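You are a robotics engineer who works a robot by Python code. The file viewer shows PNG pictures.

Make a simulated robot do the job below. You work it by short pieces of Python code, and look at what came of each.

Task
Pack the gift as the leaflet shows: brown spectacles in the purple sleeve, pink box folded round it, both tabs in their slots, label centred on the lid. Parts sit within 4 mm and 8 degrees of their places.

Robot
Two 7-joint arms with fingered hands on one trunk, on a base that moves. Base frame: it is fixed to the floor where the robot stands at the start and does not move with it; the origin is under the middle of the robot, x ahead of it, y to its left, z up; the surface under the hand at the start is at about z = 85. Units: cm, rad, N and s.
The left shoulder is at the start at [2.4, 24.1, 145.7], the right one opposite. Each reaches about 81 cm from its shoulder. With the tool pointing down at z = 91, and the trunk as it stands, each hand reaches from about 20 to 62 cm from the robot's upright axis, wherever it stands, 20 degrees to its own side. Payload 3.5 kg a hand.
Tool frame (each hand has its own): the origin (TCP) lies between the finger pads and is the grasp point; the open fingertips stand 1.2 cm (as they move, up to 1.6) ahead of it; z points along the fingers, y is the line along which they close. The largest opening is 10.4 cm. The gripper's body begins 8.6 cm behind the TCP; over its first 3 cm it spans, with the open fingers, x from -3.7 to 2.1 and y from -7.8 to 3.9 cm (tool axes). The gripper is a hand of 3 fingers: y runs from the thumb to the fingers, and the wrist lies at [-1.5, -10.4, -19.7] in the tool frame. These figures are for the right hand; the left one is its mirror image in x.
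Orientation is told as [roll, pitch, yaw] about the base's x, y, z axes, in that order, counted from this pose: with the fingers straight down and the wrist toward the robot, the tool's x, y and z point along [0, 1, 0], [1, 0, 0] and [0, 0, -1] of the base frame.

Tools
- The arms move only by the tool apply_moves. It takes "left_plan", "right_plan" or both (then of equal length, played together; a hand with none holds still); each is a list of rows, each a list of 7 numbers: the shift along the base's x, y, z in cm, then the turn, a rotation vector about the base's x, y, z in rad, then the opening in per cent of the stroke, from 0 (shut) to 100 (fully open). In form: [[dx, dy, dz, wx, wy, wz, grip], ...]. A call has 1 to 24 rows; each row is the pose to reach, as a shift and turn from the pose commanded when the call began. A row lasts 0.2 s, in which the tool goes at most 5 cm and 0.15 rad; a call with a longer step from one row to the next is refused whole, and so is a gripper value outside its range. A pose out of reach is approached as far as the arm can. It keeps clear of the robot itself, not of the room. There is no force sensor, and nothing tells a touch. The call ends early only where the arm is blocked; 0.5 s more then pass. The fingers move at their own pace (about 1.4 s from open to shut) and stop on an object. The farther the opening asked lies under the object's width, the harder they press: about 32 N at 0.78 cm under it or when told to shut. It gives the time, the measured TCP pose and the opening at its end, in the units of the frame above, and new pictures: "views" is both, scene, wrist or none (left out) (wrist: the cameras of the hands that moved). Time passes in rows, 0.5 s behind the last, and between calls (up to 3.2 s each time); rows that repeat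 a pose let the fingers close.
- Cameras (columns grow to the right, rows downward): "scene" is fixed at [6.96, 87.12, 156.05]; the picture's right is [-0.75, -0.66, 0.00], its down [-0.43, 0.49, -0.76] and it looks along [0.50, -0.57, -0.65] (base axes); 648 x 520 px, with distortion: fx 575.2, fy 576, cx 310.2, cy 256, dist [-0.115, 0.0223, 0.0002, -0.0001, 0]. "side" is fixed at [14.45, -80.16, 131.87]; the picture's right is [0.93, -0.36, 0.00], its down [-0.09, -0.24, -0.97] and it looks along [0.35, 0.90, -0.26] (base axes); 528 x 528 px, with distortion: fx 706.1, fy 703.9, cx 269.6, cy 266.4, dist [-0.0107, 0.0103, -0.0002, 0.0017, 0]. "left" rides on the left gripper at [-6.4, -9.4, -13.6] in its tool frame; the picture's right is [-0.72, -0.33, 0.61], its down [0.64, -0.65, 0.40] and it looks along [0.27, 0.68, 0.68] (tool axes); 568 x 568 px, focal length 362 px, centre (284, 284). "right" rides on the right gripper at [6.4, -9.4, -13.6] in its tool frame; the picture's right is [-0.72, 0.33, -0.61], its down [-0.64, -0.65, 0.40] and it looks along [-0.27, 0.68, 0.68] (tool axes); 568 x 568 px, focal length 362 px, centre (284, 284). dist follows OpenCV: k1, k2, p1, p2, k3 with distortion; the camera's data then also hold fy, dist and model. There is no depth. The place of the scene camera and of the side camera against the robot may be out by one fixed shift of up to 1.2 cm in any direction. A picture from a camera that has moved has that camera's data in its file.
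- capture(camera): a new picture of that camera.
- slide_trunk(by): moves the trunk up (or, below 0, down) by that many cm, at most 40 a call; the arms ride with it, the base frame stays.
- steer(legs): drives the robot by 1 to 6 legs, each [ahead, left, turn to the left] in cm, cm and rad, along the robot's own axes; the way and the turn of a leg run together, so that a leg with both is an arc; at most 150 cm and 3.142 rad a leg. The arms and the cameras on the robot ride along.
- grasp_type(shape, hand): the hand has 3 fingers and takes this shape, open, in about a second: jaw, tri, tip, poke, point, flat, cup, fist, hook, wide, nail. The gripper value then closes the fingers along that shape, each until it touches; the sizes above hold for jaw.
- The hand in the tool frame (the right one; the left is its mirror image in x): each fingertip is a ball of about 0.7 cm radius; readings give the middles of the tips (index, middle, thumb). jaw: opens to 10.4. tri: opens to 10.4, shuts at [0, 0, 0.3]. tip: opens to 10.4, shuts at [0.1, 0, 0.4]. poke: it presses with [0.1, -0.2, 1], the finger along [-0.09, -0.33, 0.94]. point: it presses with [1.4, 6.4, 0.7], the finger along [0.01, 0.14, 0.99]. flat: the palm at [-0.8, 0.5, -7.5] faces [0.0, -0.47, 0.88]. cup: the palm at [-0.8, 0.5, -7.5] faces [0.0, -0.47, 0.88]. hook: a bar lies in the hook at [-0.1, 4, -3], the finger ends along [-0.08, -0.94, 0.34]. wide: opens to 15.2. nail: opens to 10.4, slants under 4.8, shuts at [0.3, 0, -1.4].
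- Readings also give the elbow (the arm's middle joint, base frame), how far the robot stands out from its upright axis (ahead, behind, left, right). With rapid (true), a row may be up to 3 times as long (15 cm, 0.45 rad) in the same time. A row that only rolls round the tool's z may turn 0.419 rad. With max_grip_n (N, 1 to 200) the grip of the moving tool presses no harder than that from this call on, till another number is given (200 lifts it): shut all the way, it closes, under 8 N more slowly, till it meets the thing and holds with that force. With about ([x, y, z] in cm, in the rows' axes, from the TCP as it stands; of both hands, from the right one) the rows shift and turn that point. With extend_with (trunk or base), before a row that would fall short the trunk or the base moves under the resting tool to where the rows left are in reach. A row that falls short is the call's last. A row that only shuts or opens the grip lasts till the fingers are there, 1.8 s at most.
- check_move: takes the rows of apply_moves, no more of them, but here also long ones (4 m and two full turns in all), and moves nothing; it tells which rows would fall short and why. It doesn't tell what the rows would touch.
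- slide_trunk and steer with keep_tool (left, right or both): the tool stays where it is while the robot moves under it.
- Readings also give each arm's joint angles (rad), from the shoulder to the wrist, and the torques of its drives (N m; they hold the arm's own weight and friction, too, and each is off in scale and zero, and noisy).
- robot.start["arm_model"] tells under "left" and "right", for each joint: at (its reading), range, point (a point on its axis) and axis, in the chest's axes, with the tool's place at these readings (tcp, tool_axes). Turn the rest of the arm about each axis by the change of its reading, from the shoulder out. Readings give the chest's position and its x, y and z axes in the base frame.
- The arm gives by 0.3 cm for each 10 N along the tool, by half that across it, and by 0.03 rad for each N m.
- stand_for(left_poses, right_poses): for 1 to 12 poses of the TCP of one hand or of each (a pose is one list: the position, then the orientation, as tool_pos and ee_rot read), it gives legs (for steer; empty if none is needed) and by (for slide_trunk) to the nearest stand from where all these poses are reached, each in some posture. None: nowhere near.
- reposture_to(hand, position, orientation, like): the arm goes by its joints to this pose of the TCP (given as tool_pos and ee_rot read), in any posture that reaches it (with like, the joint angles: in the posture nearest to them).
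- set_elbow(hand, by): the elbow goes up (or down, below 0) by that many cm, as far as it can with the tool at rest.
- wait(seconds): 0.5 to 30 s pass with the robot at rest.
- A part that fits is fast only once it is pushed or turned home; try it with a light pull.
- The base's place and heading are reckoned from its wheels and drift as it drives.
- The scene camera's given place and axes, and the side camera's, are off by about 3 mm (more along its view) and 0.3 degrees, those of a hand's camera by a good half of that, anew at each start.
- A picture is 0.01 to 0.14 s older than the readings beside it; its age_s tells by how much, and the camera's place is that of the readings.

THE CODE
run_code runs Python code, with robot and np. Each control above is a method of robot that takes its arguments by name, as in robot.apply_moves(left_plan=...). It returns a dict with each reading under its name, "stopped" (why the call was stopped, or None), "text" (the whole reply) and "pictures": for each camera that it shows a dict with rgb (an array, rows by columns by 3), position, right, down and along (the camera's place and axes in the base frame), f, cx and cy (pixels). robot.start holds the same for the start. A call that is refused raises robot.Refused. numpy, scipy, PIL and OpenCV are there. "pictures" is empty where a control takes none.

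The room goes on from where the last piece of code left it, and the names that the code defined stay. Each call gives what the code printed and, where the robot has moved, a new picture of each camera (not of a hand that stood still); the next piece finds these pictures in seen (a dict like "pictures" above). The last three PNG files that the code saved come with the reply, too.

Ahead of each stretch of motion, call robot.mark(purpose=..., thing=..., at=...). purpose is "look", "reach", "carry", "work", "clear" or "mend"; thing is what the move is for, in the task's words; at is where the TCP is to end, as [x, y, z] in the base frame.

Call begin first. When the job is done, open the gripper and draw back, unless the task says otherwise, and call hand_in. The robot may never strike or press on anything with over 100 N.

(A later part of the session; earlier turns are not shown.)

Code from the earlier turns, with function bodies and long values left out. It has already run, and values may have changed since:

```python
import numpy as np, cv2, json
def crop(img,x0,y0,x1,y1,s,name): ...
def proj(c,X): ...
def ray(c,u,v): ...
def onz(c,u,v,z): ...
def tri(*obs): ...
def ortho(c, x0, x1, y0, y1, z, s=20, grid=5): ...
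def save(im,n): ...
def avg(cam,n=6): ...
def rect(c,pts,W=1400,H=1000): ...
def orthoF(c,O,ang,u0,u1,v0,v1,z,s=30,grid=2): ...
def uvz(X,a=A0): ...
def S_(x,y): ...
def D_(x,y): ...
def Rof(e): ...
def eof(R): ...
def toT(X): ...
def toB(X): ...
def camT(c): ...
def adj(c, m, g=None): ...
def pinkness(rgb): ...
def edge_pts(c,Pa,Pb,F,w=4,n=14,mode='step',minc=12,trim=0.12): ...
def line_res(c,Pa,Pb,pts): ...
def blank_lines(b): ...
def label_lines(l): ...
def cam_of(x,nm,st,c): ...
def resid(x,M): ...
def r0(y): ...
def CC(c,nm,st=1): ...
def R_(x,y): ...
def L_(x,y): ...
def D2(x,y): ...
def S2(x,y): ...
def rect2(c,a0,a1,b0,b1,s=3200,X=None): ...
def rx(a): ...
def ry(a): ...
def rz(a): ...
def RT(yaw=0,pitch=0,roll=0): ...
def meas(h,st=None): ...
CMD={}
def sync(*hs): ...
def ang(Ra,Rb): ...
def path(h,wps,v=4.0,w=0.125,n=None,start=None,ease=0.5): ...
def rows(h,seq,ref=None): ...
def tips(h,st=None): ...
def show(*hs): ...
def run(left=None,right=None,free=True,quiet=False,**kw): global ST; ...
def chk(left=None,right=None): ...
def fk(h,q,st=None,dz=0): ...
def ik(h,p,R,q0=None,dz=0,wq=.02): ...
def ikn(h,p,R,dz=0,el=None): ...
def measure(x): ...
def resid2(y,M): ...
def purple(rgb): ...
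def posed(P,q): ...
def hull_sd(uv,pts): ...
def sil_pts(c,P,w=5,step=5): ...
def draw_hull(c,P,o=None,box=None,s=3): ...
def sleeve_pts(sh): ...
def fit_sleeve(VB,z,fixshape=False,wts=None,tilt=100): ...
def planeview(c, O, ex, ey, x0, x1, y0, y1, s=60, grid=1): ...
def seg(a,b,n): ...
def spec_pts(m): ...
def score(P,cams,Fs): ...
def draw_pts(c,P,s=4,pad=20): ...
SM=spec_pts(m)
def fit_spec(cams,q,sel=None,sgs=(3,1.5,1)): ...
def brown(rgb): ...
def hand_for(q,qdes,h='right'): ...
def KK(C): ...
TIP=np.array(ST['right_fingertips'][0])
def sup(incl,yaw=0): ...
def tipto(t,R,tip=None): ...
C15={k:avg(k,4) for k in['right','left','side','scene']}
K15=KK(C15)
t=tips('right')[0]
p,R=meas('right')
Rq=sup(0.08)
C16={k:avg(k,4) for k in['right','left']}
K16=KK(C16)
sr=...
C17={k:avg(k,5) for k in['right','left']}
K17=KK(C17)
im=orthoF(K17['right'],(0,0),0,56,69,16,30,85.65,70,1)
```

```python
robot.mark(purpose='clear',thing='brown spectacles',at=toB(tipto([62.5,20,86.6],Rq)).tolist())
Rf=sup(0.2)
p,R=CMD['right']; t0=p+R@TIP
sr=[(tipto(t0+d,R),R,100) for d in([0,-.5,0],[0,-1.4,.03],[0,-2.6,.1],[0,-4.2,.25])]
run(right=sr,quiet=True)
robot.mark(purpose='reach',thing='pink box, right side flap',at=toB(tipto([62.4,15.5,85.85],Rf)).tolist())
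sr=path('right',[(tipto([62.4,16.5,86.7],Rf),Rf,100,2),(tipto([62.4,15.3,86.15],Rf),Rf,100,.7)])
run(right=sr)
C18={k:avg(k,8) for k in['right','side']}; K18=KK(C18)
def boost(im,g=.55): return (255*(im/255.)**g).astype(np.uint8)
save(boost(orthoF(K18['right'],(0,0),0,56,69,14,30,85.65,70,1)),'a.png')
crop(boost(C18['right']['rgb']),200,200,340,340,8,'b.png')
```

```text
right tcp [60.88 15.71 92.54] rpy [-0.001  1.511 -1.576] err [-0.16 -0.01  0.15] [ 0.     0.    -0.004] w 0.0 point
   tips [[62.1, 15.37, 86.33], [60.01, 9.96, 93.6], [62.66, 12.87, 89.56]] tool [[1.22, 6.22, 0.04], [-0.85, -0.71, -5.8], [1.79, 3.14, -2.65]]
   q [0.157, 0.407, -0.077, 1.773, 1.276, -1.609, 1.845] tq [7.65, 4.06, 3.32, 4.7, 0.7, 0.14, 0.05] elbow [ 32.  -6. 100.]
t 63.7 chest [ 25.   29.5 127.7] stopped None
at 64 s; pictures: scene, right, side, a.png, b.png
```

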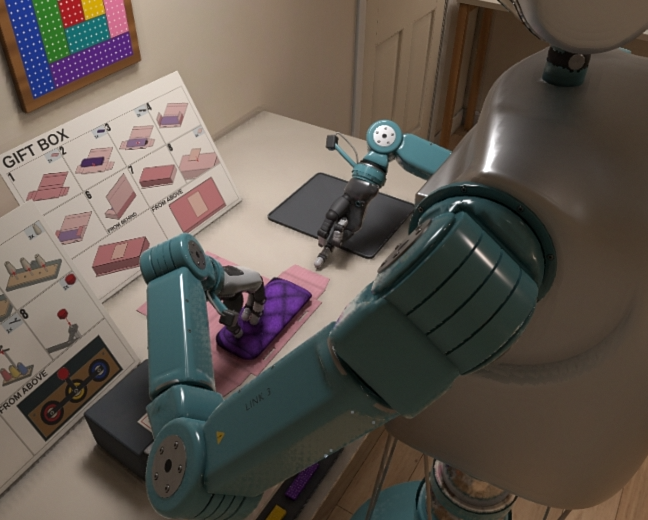

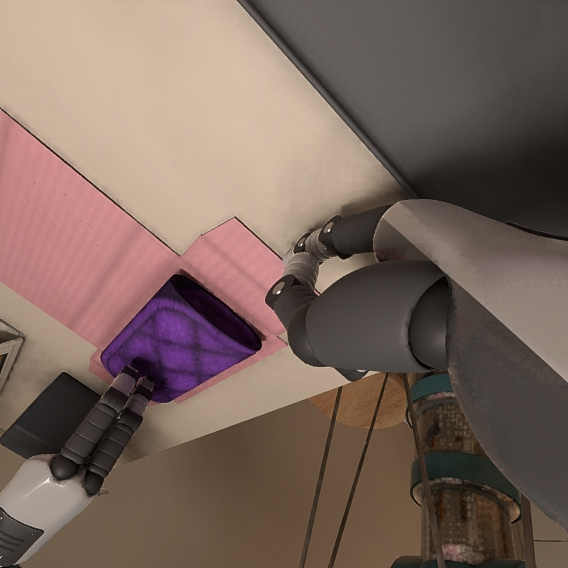

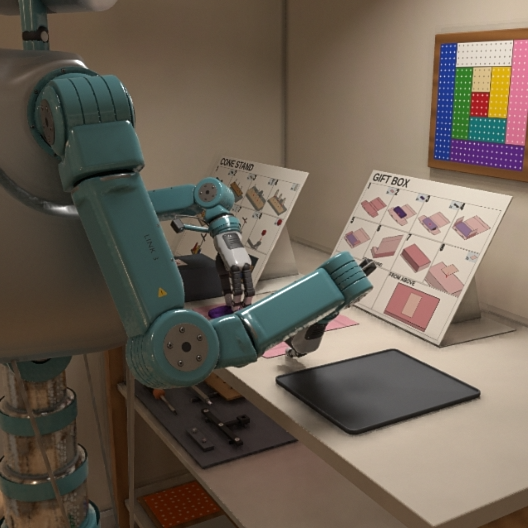

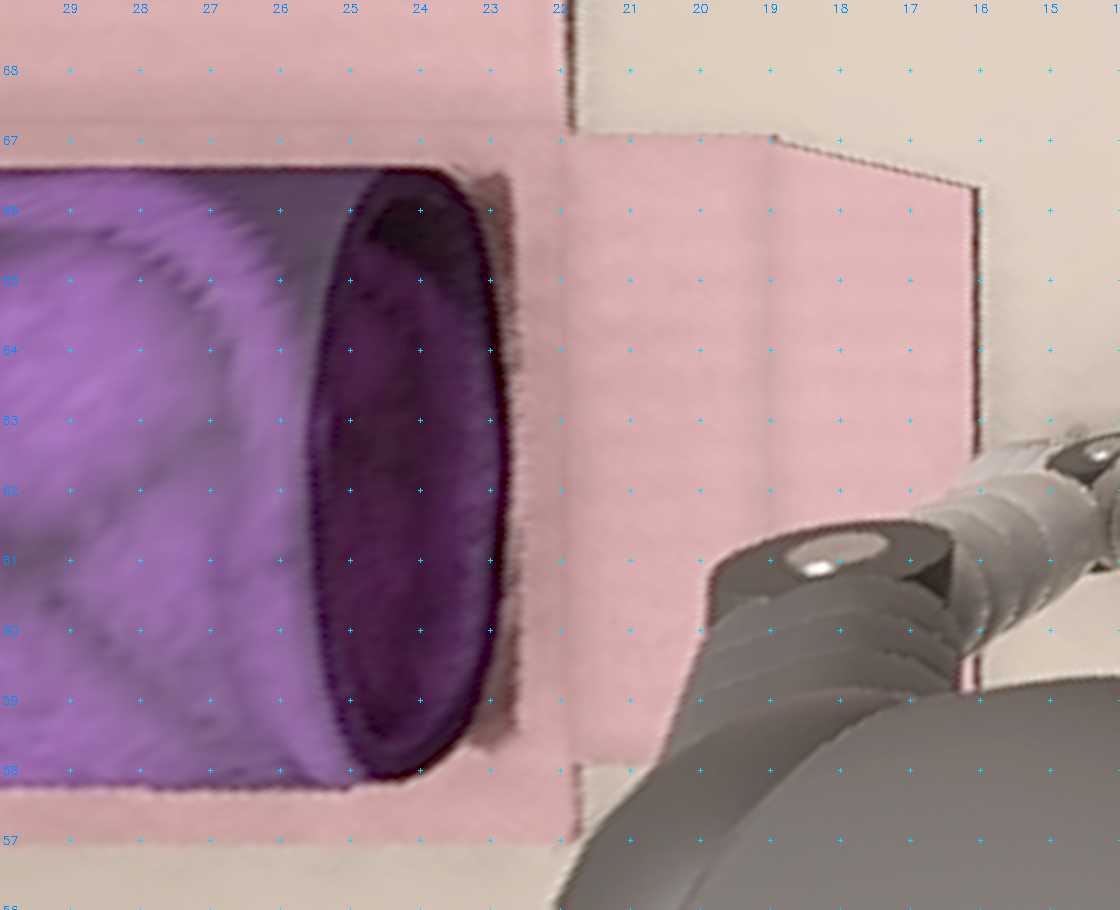

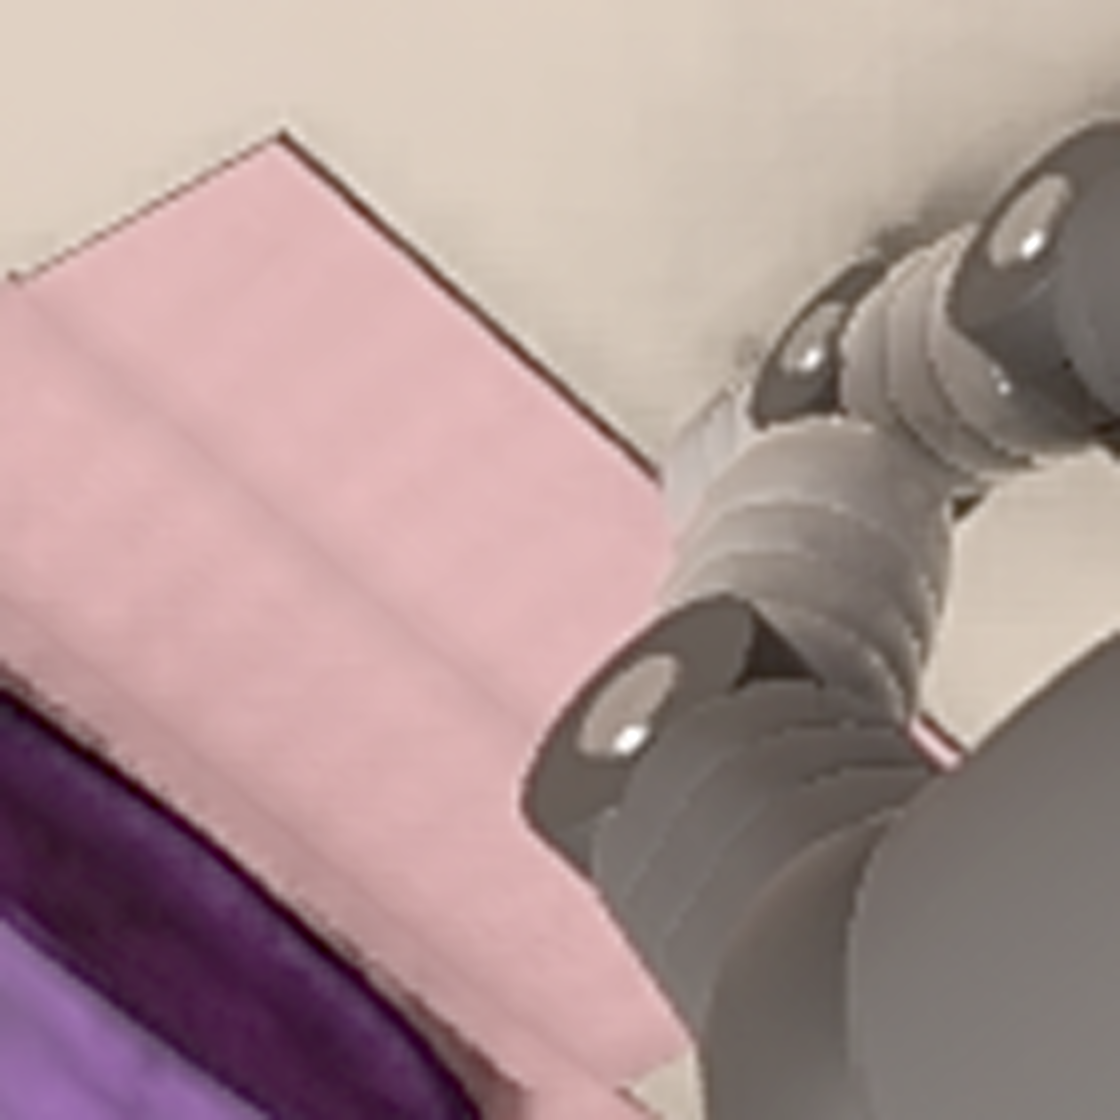

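```python
robot.mark(purpose='look',thing='brown spectacles in the sleeve',at=toB(meas('right')[0]).tolist())
ST=robot.set_elbow(hand='right',by=11); sync('right'); show('right')
C19={k:avg(k,12) for k in['side']}; K19=KK(C19)
crop(boost(C19['side']['rgb'],.6),225,305,335,375,10,'a.png')
c=K19['side']; im=boost(C19['side']['rgb'],.6); c2=dict(c); c2['rgb']=im
sel=SM[:,1]<-3.5
save(draw_pts(c2,posed(SM[sel],np.array([62.5,32.25,85.62,0,0,0])),10,22),'b.png')
```

```text
right tcp [61.05 15.59 92.37] rpy [ 0.002  1.512 -1.574] err [0. 0. 0.] [0. 0. 0.] w 0.0 point
   tips [[62.26, 15.26, 86.16], [60.17, 9.85, 93.42], [62.82, 12.75, 89.39]] tool [[1.22, 6.22, 0.04], [-0.85, -0.71, -5.8], [1.79, 3.14, -2.65]]
   q [0.508, 0.951, -0.867, 1.773, 1.775, -0.962, 1.878] tq [7.72, 5.23, 5.98, 3.53, 0.48, 0.15, 0.02] elbow [ 36. -18. 111.]
t 65.3 chest [ 25.   29.5 127.7] stopped None
at 65 s; pictures: scene, side, a.png, b.png
```

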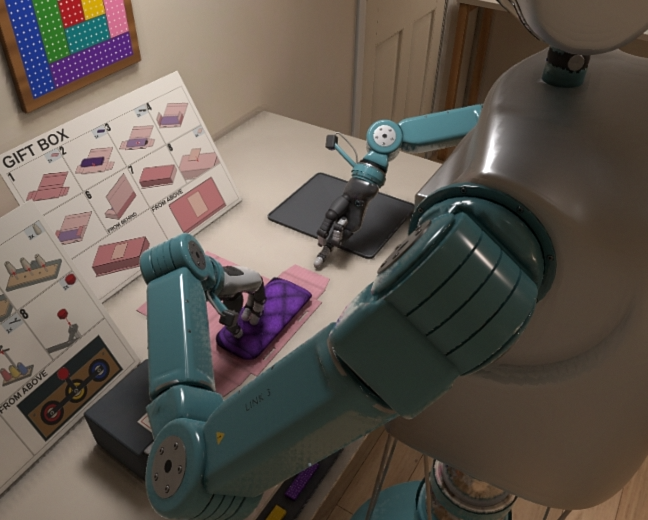

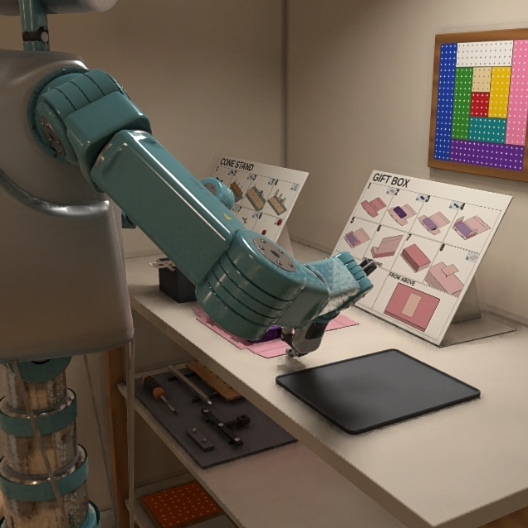

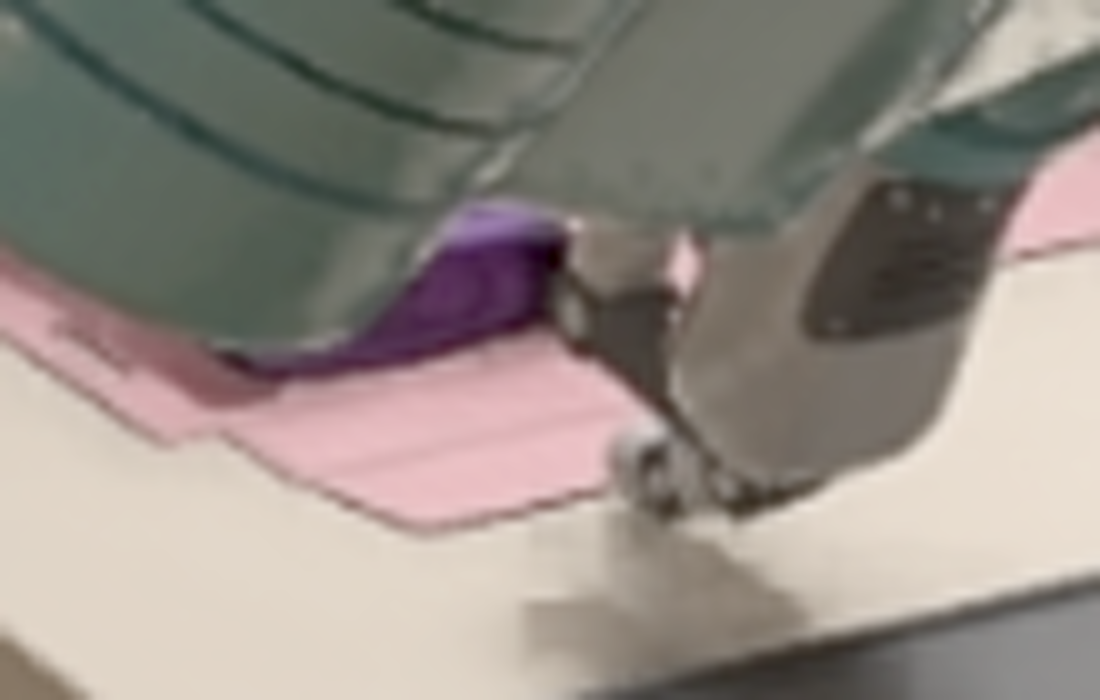

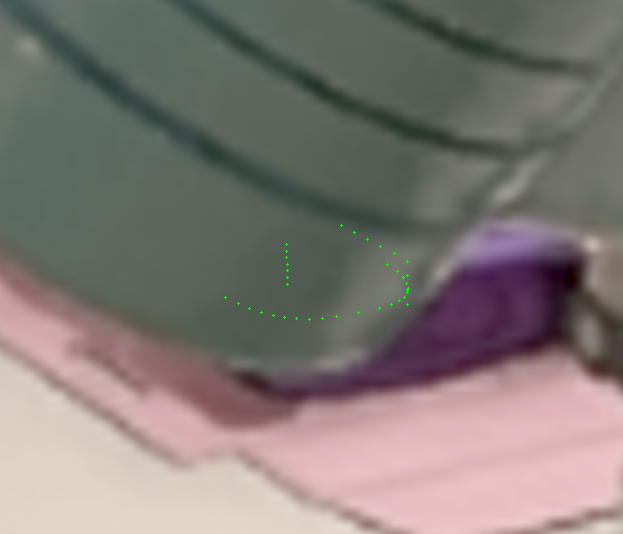

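```python
ST=robot.set_elbow(hand='right',by=5); sync('right'); show('right')
C19={k:avg(k,16) for k in['side']}; K19=KK(C19)
crop(boost(C19['side']['rgb'],.6),225,305,335,375,10,'a.png')
c=K19['side']; im=boost(C19['side']['rgb'],.6); c2=dict(c); c2['rgb']=im
save(draw_pts(c2,posed(SM[sel],np.array([62.5,32.25,85.62,0,0,0])),14,22),'b.png')
```

```text
right tcp [61.05 15.62 92.35] rpy [ 0.002  1.512 -1.572] err [0. 0. 0.] [0. 0. 0.] w 0.0 point
   tips [[62.27, 15.29, 86.14], [60.18, 9.88, 93.4], [62.83, 12.79, 89.37]] tool [[1.22, 6.22, 0.04], [-0.85, -0.71, -5.8], [1.79, 3.14, -2.65]]
   q [0.878, 1.049, -1.375, 1.777, 2.019, -0.737, 1.78] tq [8.79, 5.26, 6.08, 2.97, 0.42, 0.05, 0.02] elbow [ 40. -19. 115.]
t 66.4 chest [ 25.   29.5 127.5] stopped None
at 66 s; pictures: scene, side, a.png, b.png
```

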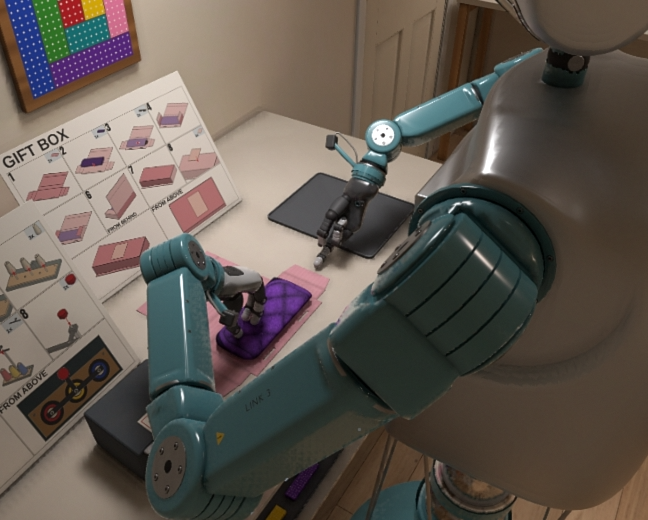

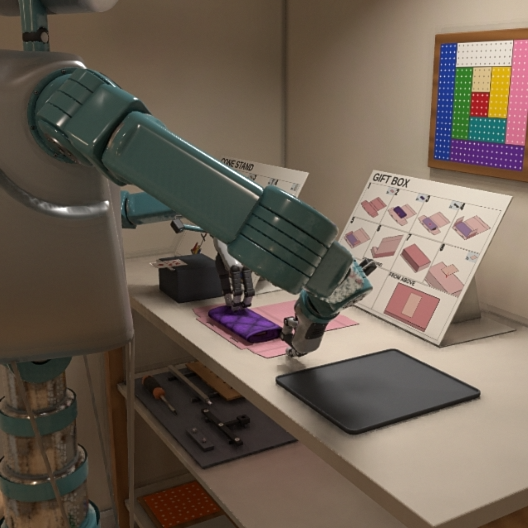

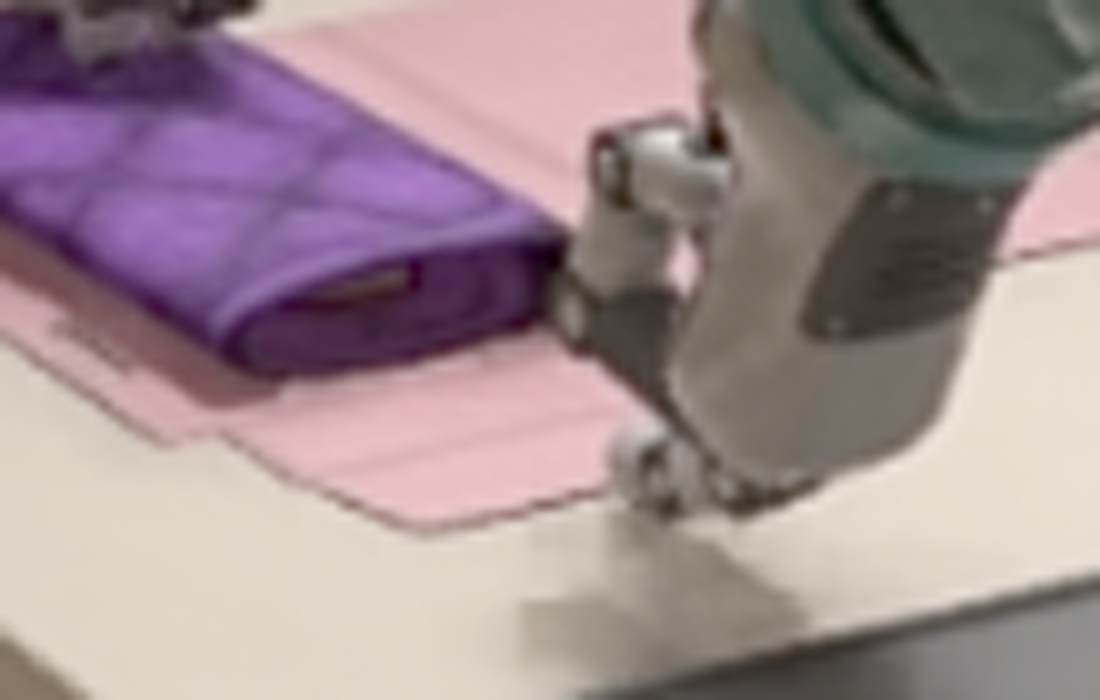

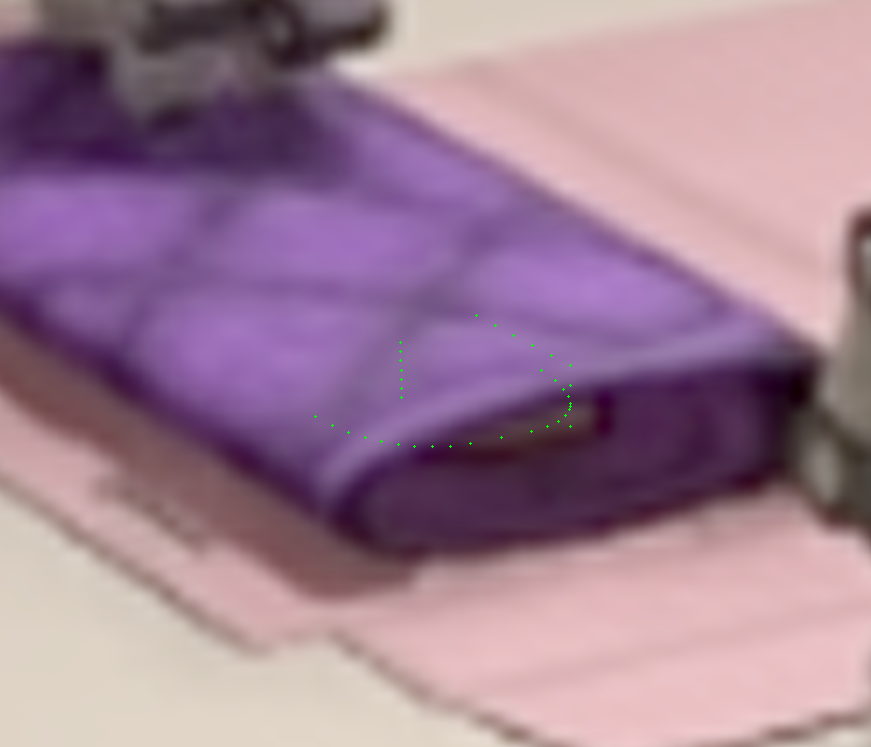

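```python
TIP=np.array(ST['right_fingertips'][0])
def jac(h,pt):
    q=np.array(ST[h+'_joint angles']); p,R,_=fk(h,q); loc=R.T@(pt-meas(h)[0]); J=[]
    for i in range(7):
        d=q.copy(); d[i]+=1e-4; p2,R2,_=fk(h,d); J.append(((p2+R2@loc)-(p+R@loc))/1e-4/100)
    return np.array(J)
def force(h,tq0,pt=None):
    pt=tips(h)[0] if pt is None else pt
    J=jac(h,pt); w=np.array([1,1,1,1,2.5,2.5,4]); return np.linalg.lstsq(J*w[:,None],(np.array(ST[h+'_joint torques'])-tq0)*w,rcond=None)[0].round(1)
TQ=np.array(ST['right_joint torques'])
robot.mark(purpose='work',thing='pink box, right side flap',at=toB(tipto([62.3,16.2,85.8],Rf)).tolist())
pl,Rl=CMD['left']
run(left=[(pl+[0,0,-.08],Rl,20),(pl+[0,0,-.15],Rl,20)],right=[(tipto([62.3,15.3,85.95],Rf),Rf,100),(tipto([62.3,15.35,85.72],Rf),Rf,100)],free=False)
print(force('right',TQ))
```

```text
left tcp [62.63 36.87 88.83] rpy [ 0.006 -0.005 -1.564] err [0.23 0.07 0.43] [-0.005 -0.006  0.007] w 2.14 jaw
   tips [[62.06, 35.08, 88.44], [63.77, 35.12, 88.49], [62.6, 38.59, 88.54]] tool [[-0.59, 1.79, 0.4], [1.12, 1.76, 0.36], [-0.02, -1.72, 0.28]]
   q [0.639, 0.501, -0.812, 1.735, 1.19, -1.283, -0.778] tq [7.15, 3.22, 1.58, 1.57, -0.26, -0.43, -0.05] elbow [ 44.  66. 105.]
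right tcp [61.11 15.65 91.88] rpy [-0.011  1.511 -1.586] err [ 0.03 -0.03 -0.05] [ 0.     0.001 -0.004] w 0.0 point
   tips [[62.32, 15.32, 85.67], [60.23, 9.91, 92.94], [62.88, 12.81, 88.9]] tool [[1.22, 6.22, 0.04], [-0.85, -0.71, -5.8], [1.79, 3.14, -2.65]]
   q [0.867, 1.04, -1.372, 1.761, 2.019, -0.737, 1.768] tq [8.76, 4.12, 5.7, 2.68, 0.47, 0.11, -0.06] elbow [ 40. -19. 115.]
t 67.2 chest [ 25.   29.5 127.5] stopped None
[ 0.9  2.1 -1.9]
at 67 s; pictures: scene, right, side
```

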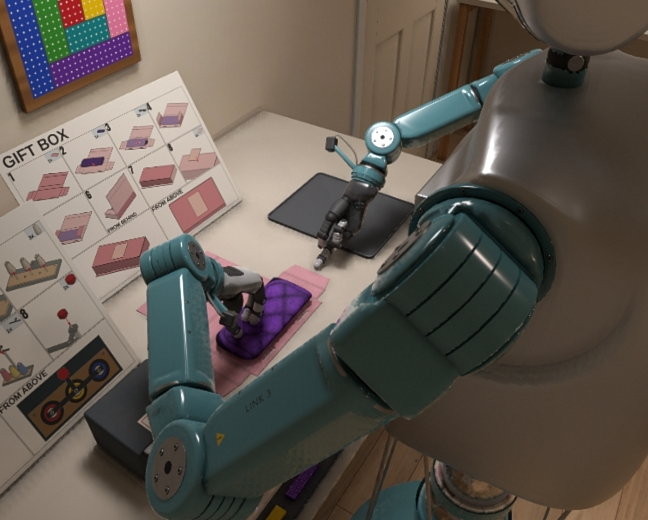

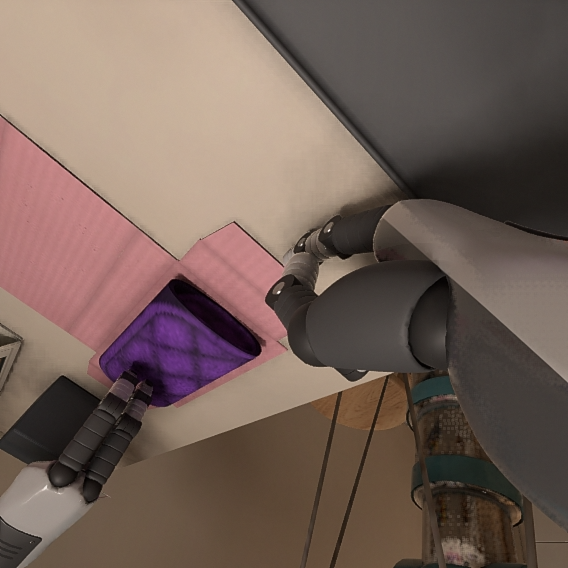

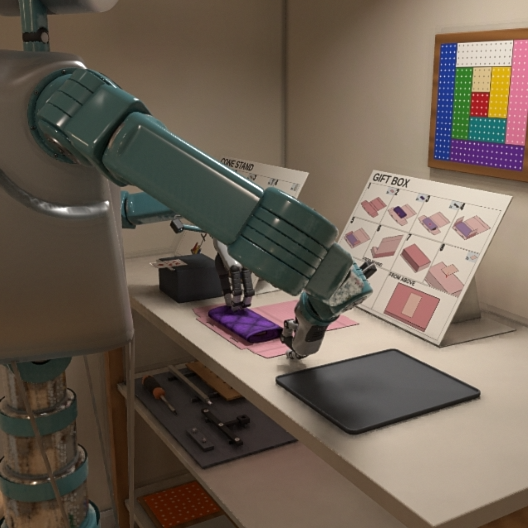

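```python
run(right=[(tipto([62.3,15.4,85.6],Rf),Rf,100),(tipto([62.3,15.45,85.5],Rf),Rf,100)],free=False)
print(force('right',TQ))
C20={k:avg(k,6) for k in['right','side']}
crop(C20['side']['rgb'],245,325,325,375,13,'a.png'); crop(C20['right']['rgb'],230,200,350,300,9,'b.png')
```

```text
right tcp [61.07 15.87 91.85] rpy [ 0.016  1.512 -1.559] err [-0.01  0.09  0.14] [ 0.001 -0.001 -0.004] w 9.59 point
   tips [[62.34, 15.63, 85.81], [60.19, 10.13, 92.9], [62.85, 13.04, 88.87]] tool [[1.27, 6.04, 0.12], [-0.85, -0.71, -5.8], [1.79, 3.14, -2.65]]
   q [0.866, 1.035, -1.374, 1.756, 2.016, -0.735, 1.768] tq [8.5, 4.34, 4.66, 2.68, 0.28, 0.05, 0.05] elbow [ 40. -19. 115.]
t 68.1 chest [ 24.9  29.5 127.5] stopped None
[ 0.7  2.1 -3.3]
at 68 s; pictures: scene, right, side, a.png, b.png
```

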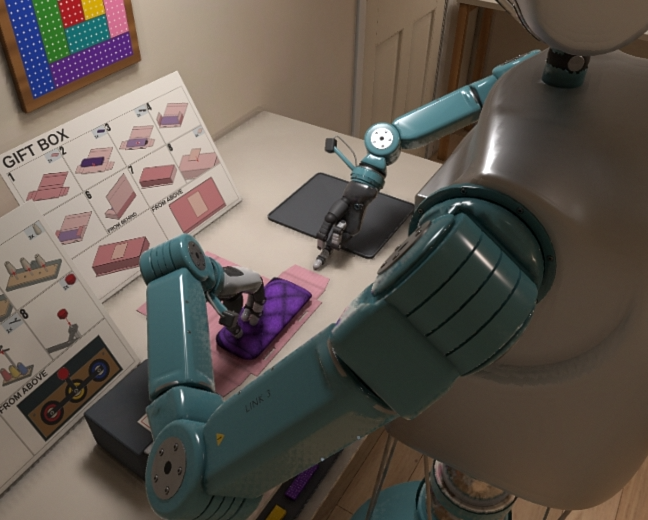

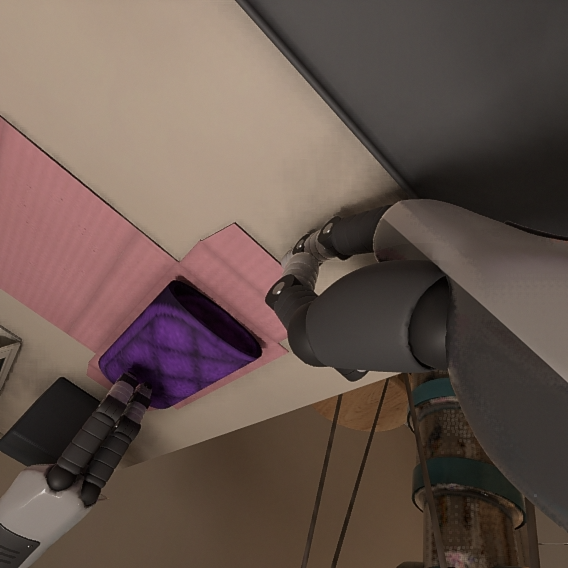

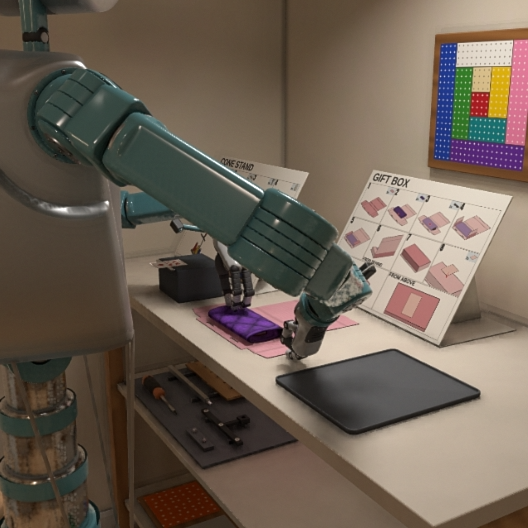

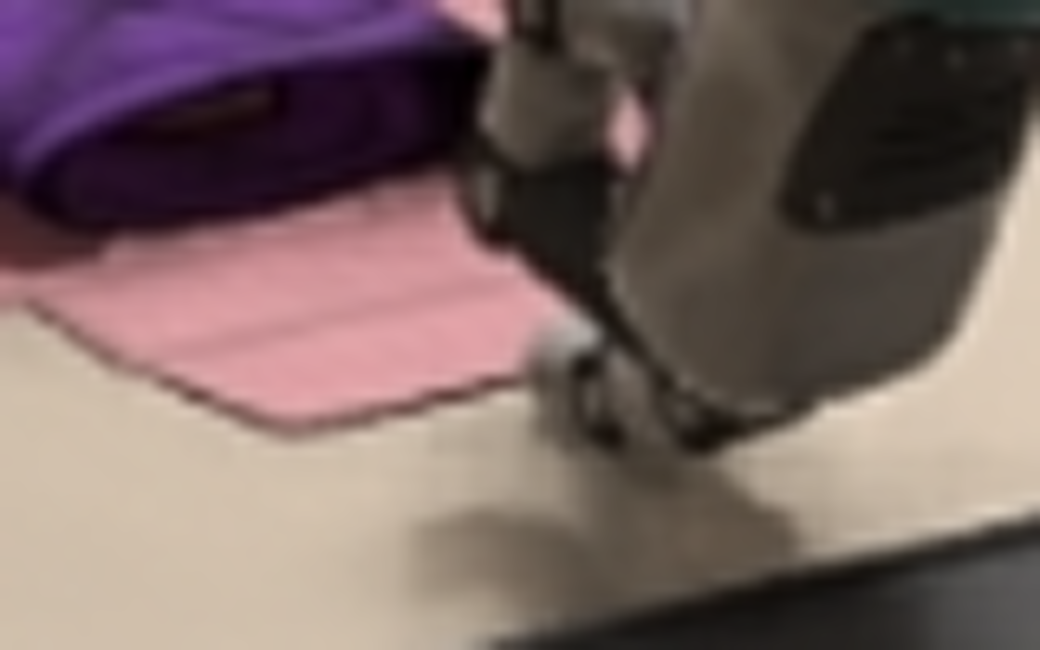

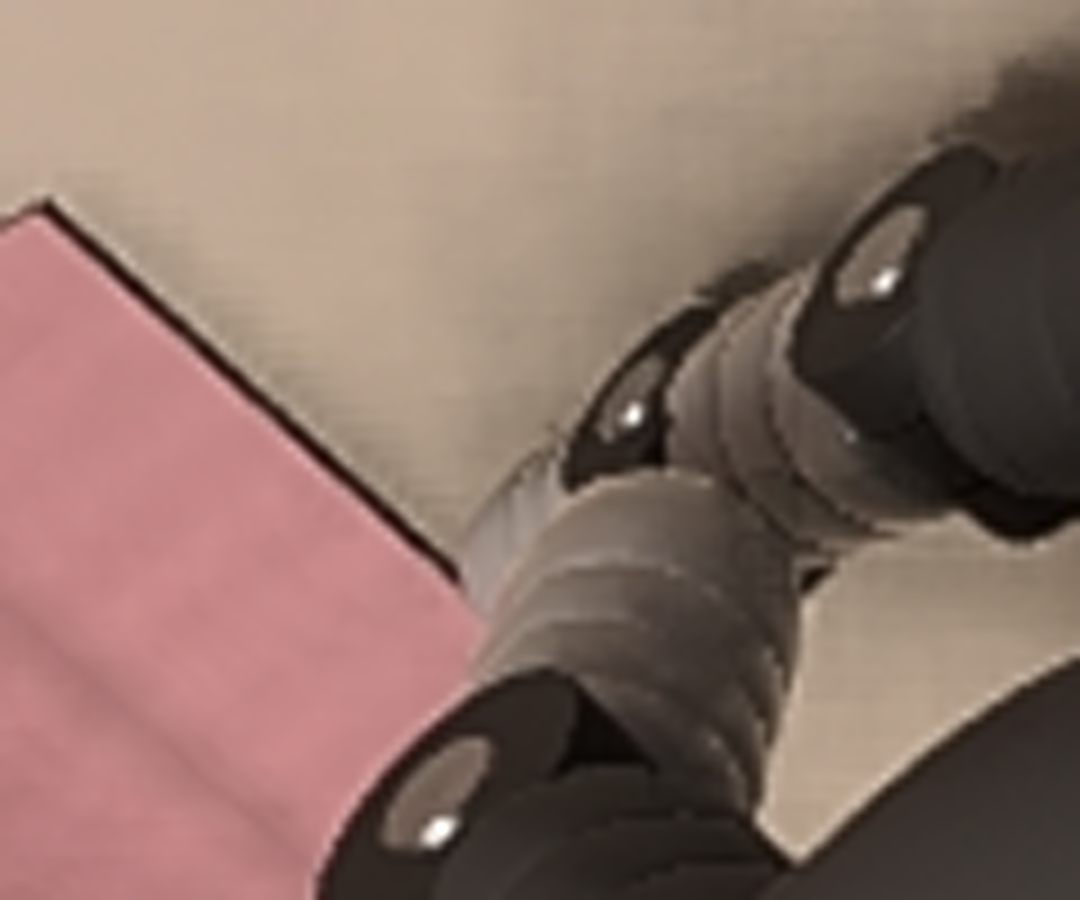

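```python
TQ2=np.array(ST['right_joint torques'])
run(right=[(tipto([62.3,v_,85.55],Rf),Rf,100) for v_ in(15.7,15.9,16.05)],free=False); print(force('right',TQ))
C21={k:avg(k,4) for k in['right','side','left']}
crop(C21['side']['rgb'],245,325,325,375,13,'a.png'); crop(C21['right']['rgb'],200,180,350,330,7,'b.png')
```

```text
right tcp [61.04 16.39 91.86] rpy [ 0.021  1.511 -1.553] err [-0.04  0.01  0.1 ] [ 0.    -0.001 -0.003] w 9.59 point
   tips [[62.34, 16.0, 85.65], [60.17, 10.65, 92.91], [62.82, 13.55, 88.89]] tool [[1.3, 6.22, -0.02], [-0.85, -0.71, -5.8], [1.79, 3.14, -2.65]]
   q [0.873, 1.025, -1.379, 1.765, 1.998, -0.726, 1.792] tq [8.07, 4.42, 4.3, 2.66, 0.12, 0.01, 0.05] elbow [ 40. -19. 115.]
t 69.2 chest [ 24.9  29.5 127.5] stopped None
[ 0.7  2.2 -4.5]
at 69 s; pictures: scene, right, side, a.png, b.png
```

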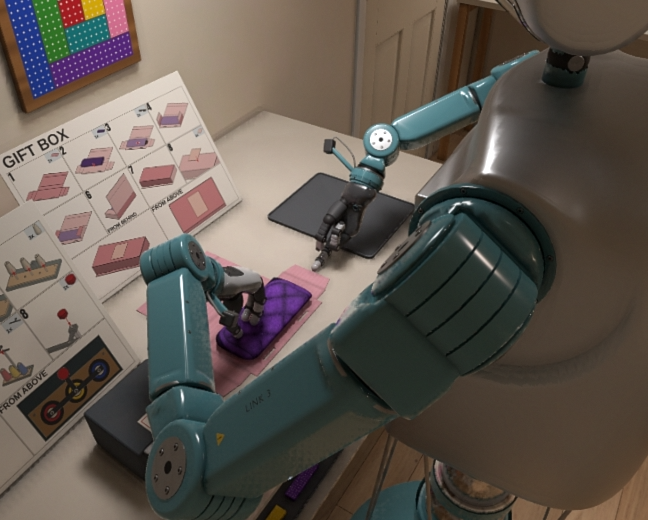

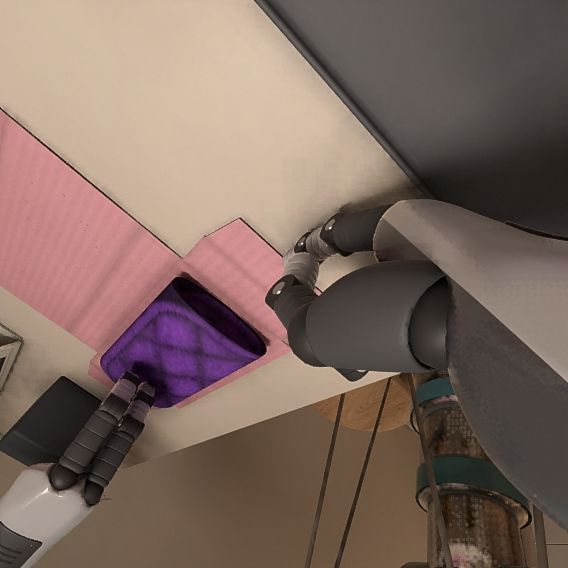

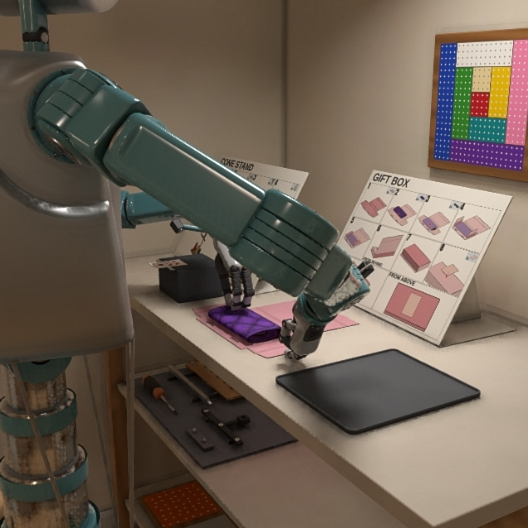

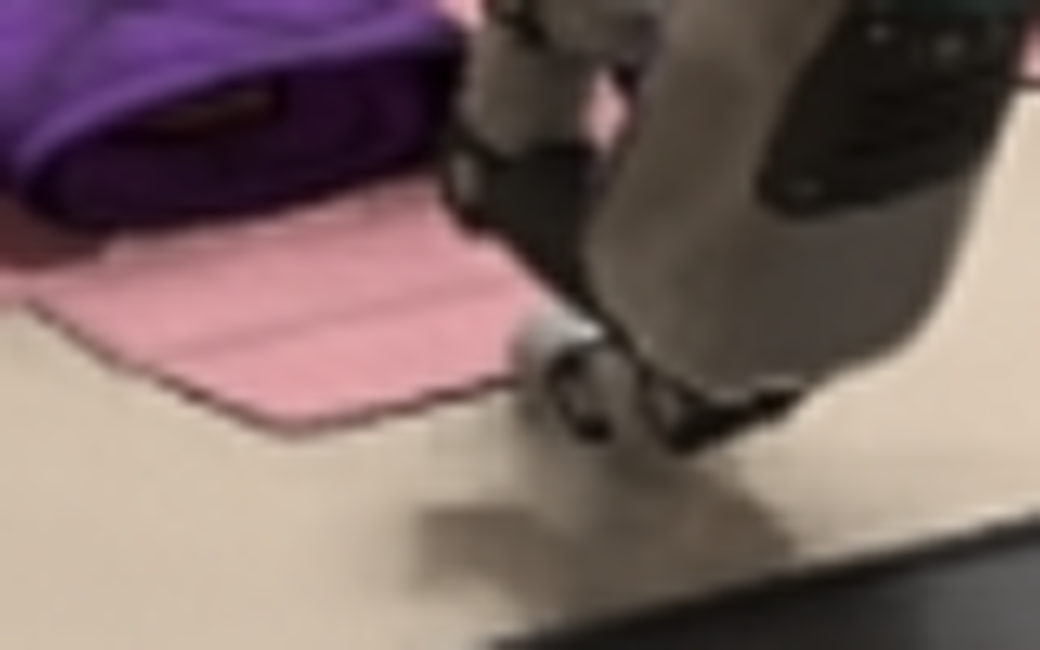

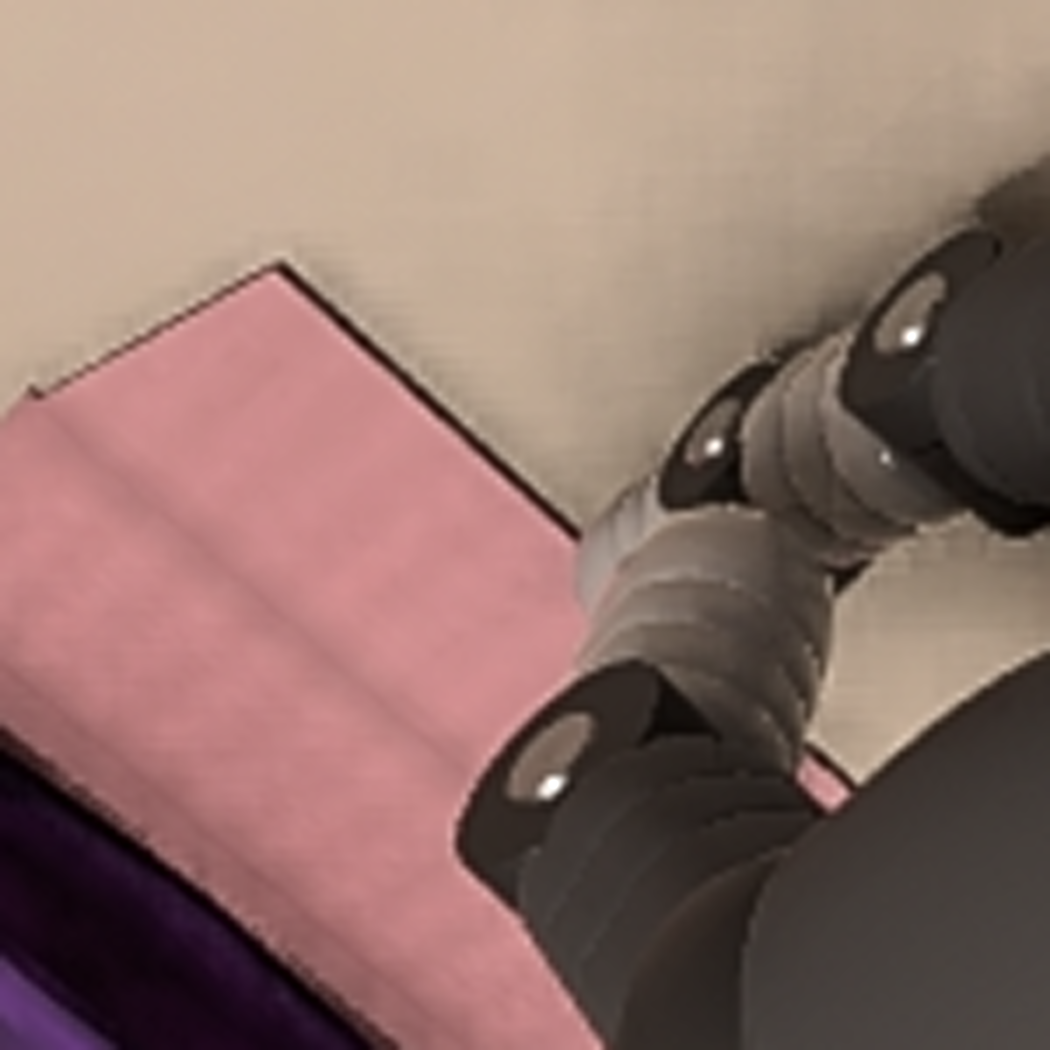

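```python
run(right=[(tipto([62.3,v_,85.57],Rf),Rf,100) for v_ in(16.2,16.35)],free=False); print(force('right',TQ))
C22={k:avg(k,4) for k in['right','side','left']}
crop(C22['side']['rgb'],245,325,325,375,13,'a.png'); crop(C22['right']['rgb'],200,180,350,330,7,'b.png')
def shift(a,b,box):
    x0,y0,x1,y1=box; A_=a['rgb'][y0:y1,x0:x1].astype(np.float32).mean(2);B_=b['rgb'][y0:y1,x0:x1].astype(np.float32).mean(2)
    return np.round(cv2.phaseCorrelate(A_,B_,cv2.createHanningWindow(A_.shape[::-1],cv2.CV_32F))[0],2)
print('blank in side cam',shift(C20['side'],C22['side'],(185,300,235,345)),'left cam',shift(C21['left'],C22['left'],(380,280,520,440)))
```

```text
right tcp [61.08 16.74 91.9 ] rpy [ 0.044  1.509 -1.53 ] err [-0.    0.06  0.12] [-0.002 -0.003 -0.003] w 0.0 point
   tips [[62.55, 16.35, 85.76], [60.21, 11.0, 92.96], [62.87, 13.9, 88.93]] tool [[1.46, 6.16, -0.01], [-0.85, -0.71, -5.8], [1.79, 3.14, -2.65]]
   q [0.876, 1.021, -1.382, 1.77, 1.988, -0.721, 1.806] tq [7.25, 3.4, 4.55, 2.08, 0.23, 0.01, -0.02] elbow [ 40. -19. 115.]
t 70.1 chest [ 24.9  29.5 127.5] stopped None
[ 1.6  4.2 -6.5]
blank in side cam [-0.    0.61] left cam [0.72 0.01]
at 70 s; pictures: scene, right, side, a.png, b.png
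```

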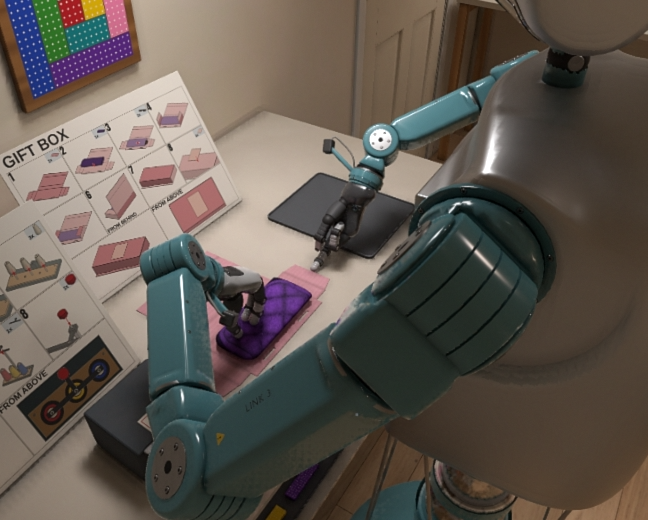

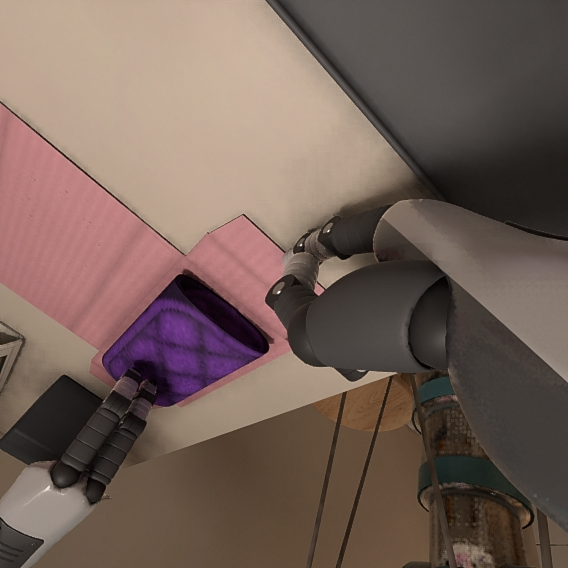

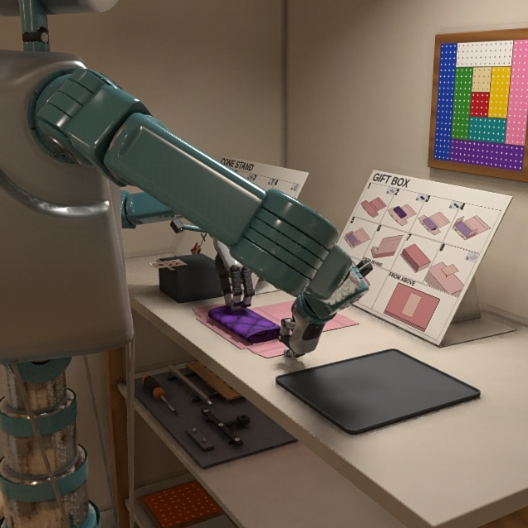

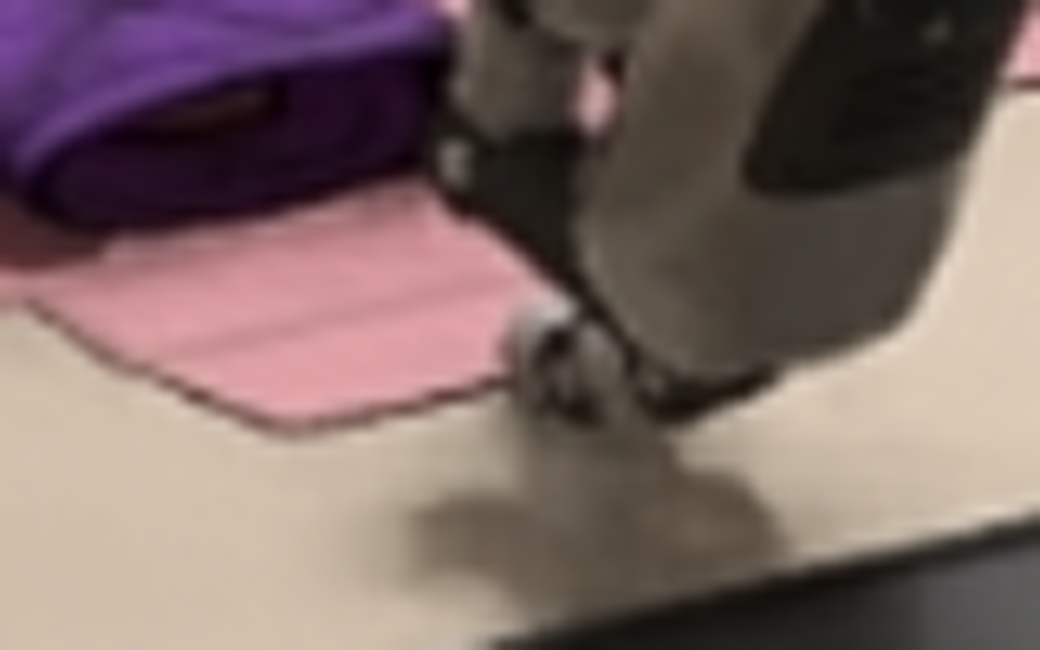

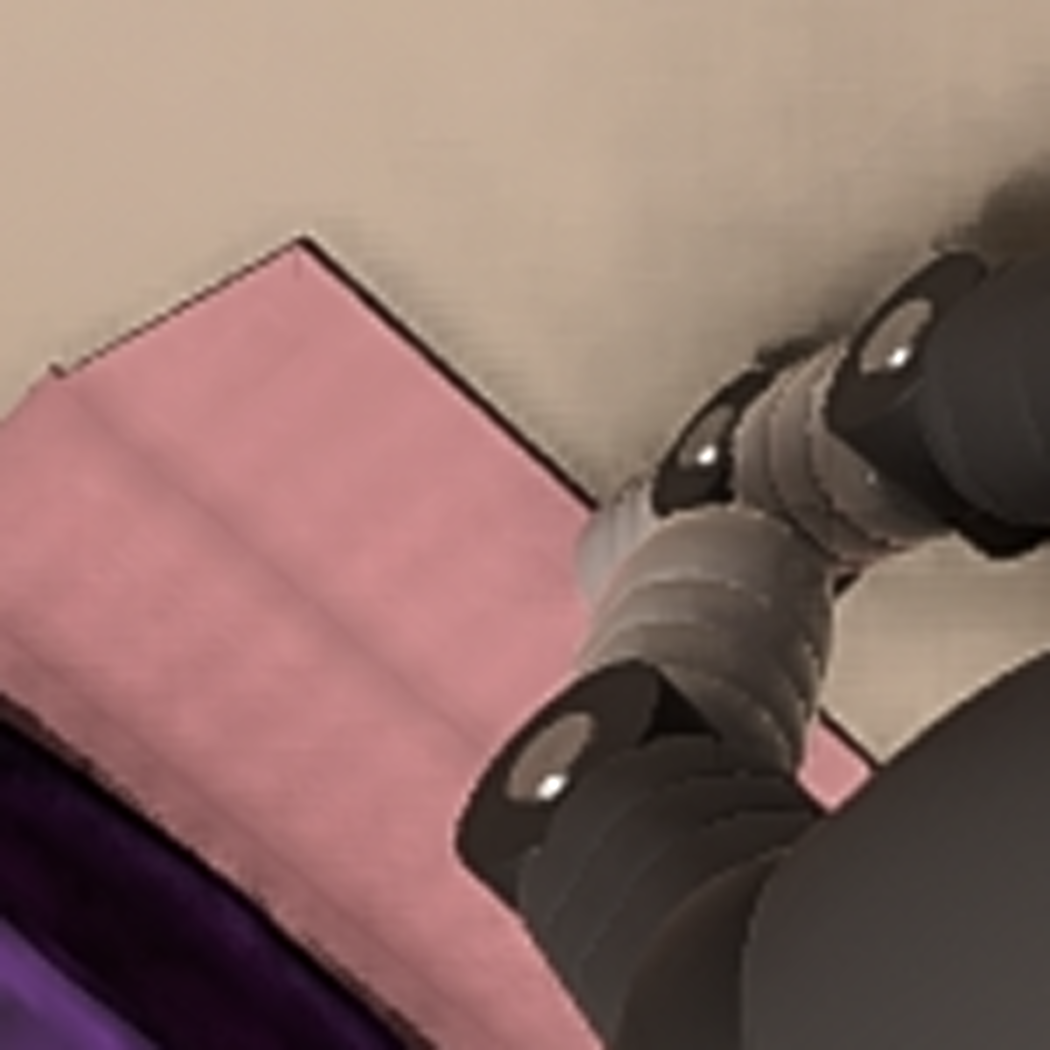

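```python
def arc(ph,pre=.05): return [62.3,16.35+pre+6*(1-np.cos(ph)),85.75+6*np.sin(ph)]
run(right=[(tipto(arc(a),Rf),Rf,100) for a in(0,.04,.09,.15,.21,.26)],free=False); print(force('right',TQ))
C23={k:avg(k,4) for k in['right','side','left']}
crop(C23['side']['rgb'],245,315,325,375,13,'a.png'); crop(C23['right']['rgb'],200,180,350,330,7,'b.png')
```

```text
right tcp [60.84 16.96 93.43] rpy [-0.015  1.512 -1.59 ] err [-0.24  0.02 -0.07] [ 0.001  0.001 -0.004] w 9.59 point
   tips [[62.16, 16.44, 87.12], [59.96, 11.21, 94.48], [62.61, 14.12, 90.45]] tool [[1.33, 6.33, -0.14], [-0.85, -0.71, -5.8], [1.79, 3.14, -2.65]]
   q [0.899, 1.044, -1.377, 1.819, 1.974, -0.73, 1.857] tq [9.17, 3.8, 5.84, 2.66, 0.44, 0.27, -0.05] elbow [ 40. -19. 116.]
t 71.6 chest [ 25.   29.5 127.5] stopped None
[ 1.6  2.8 -2.1]
at 72 s; pictures: scene, right, side, a.png, b.png
```

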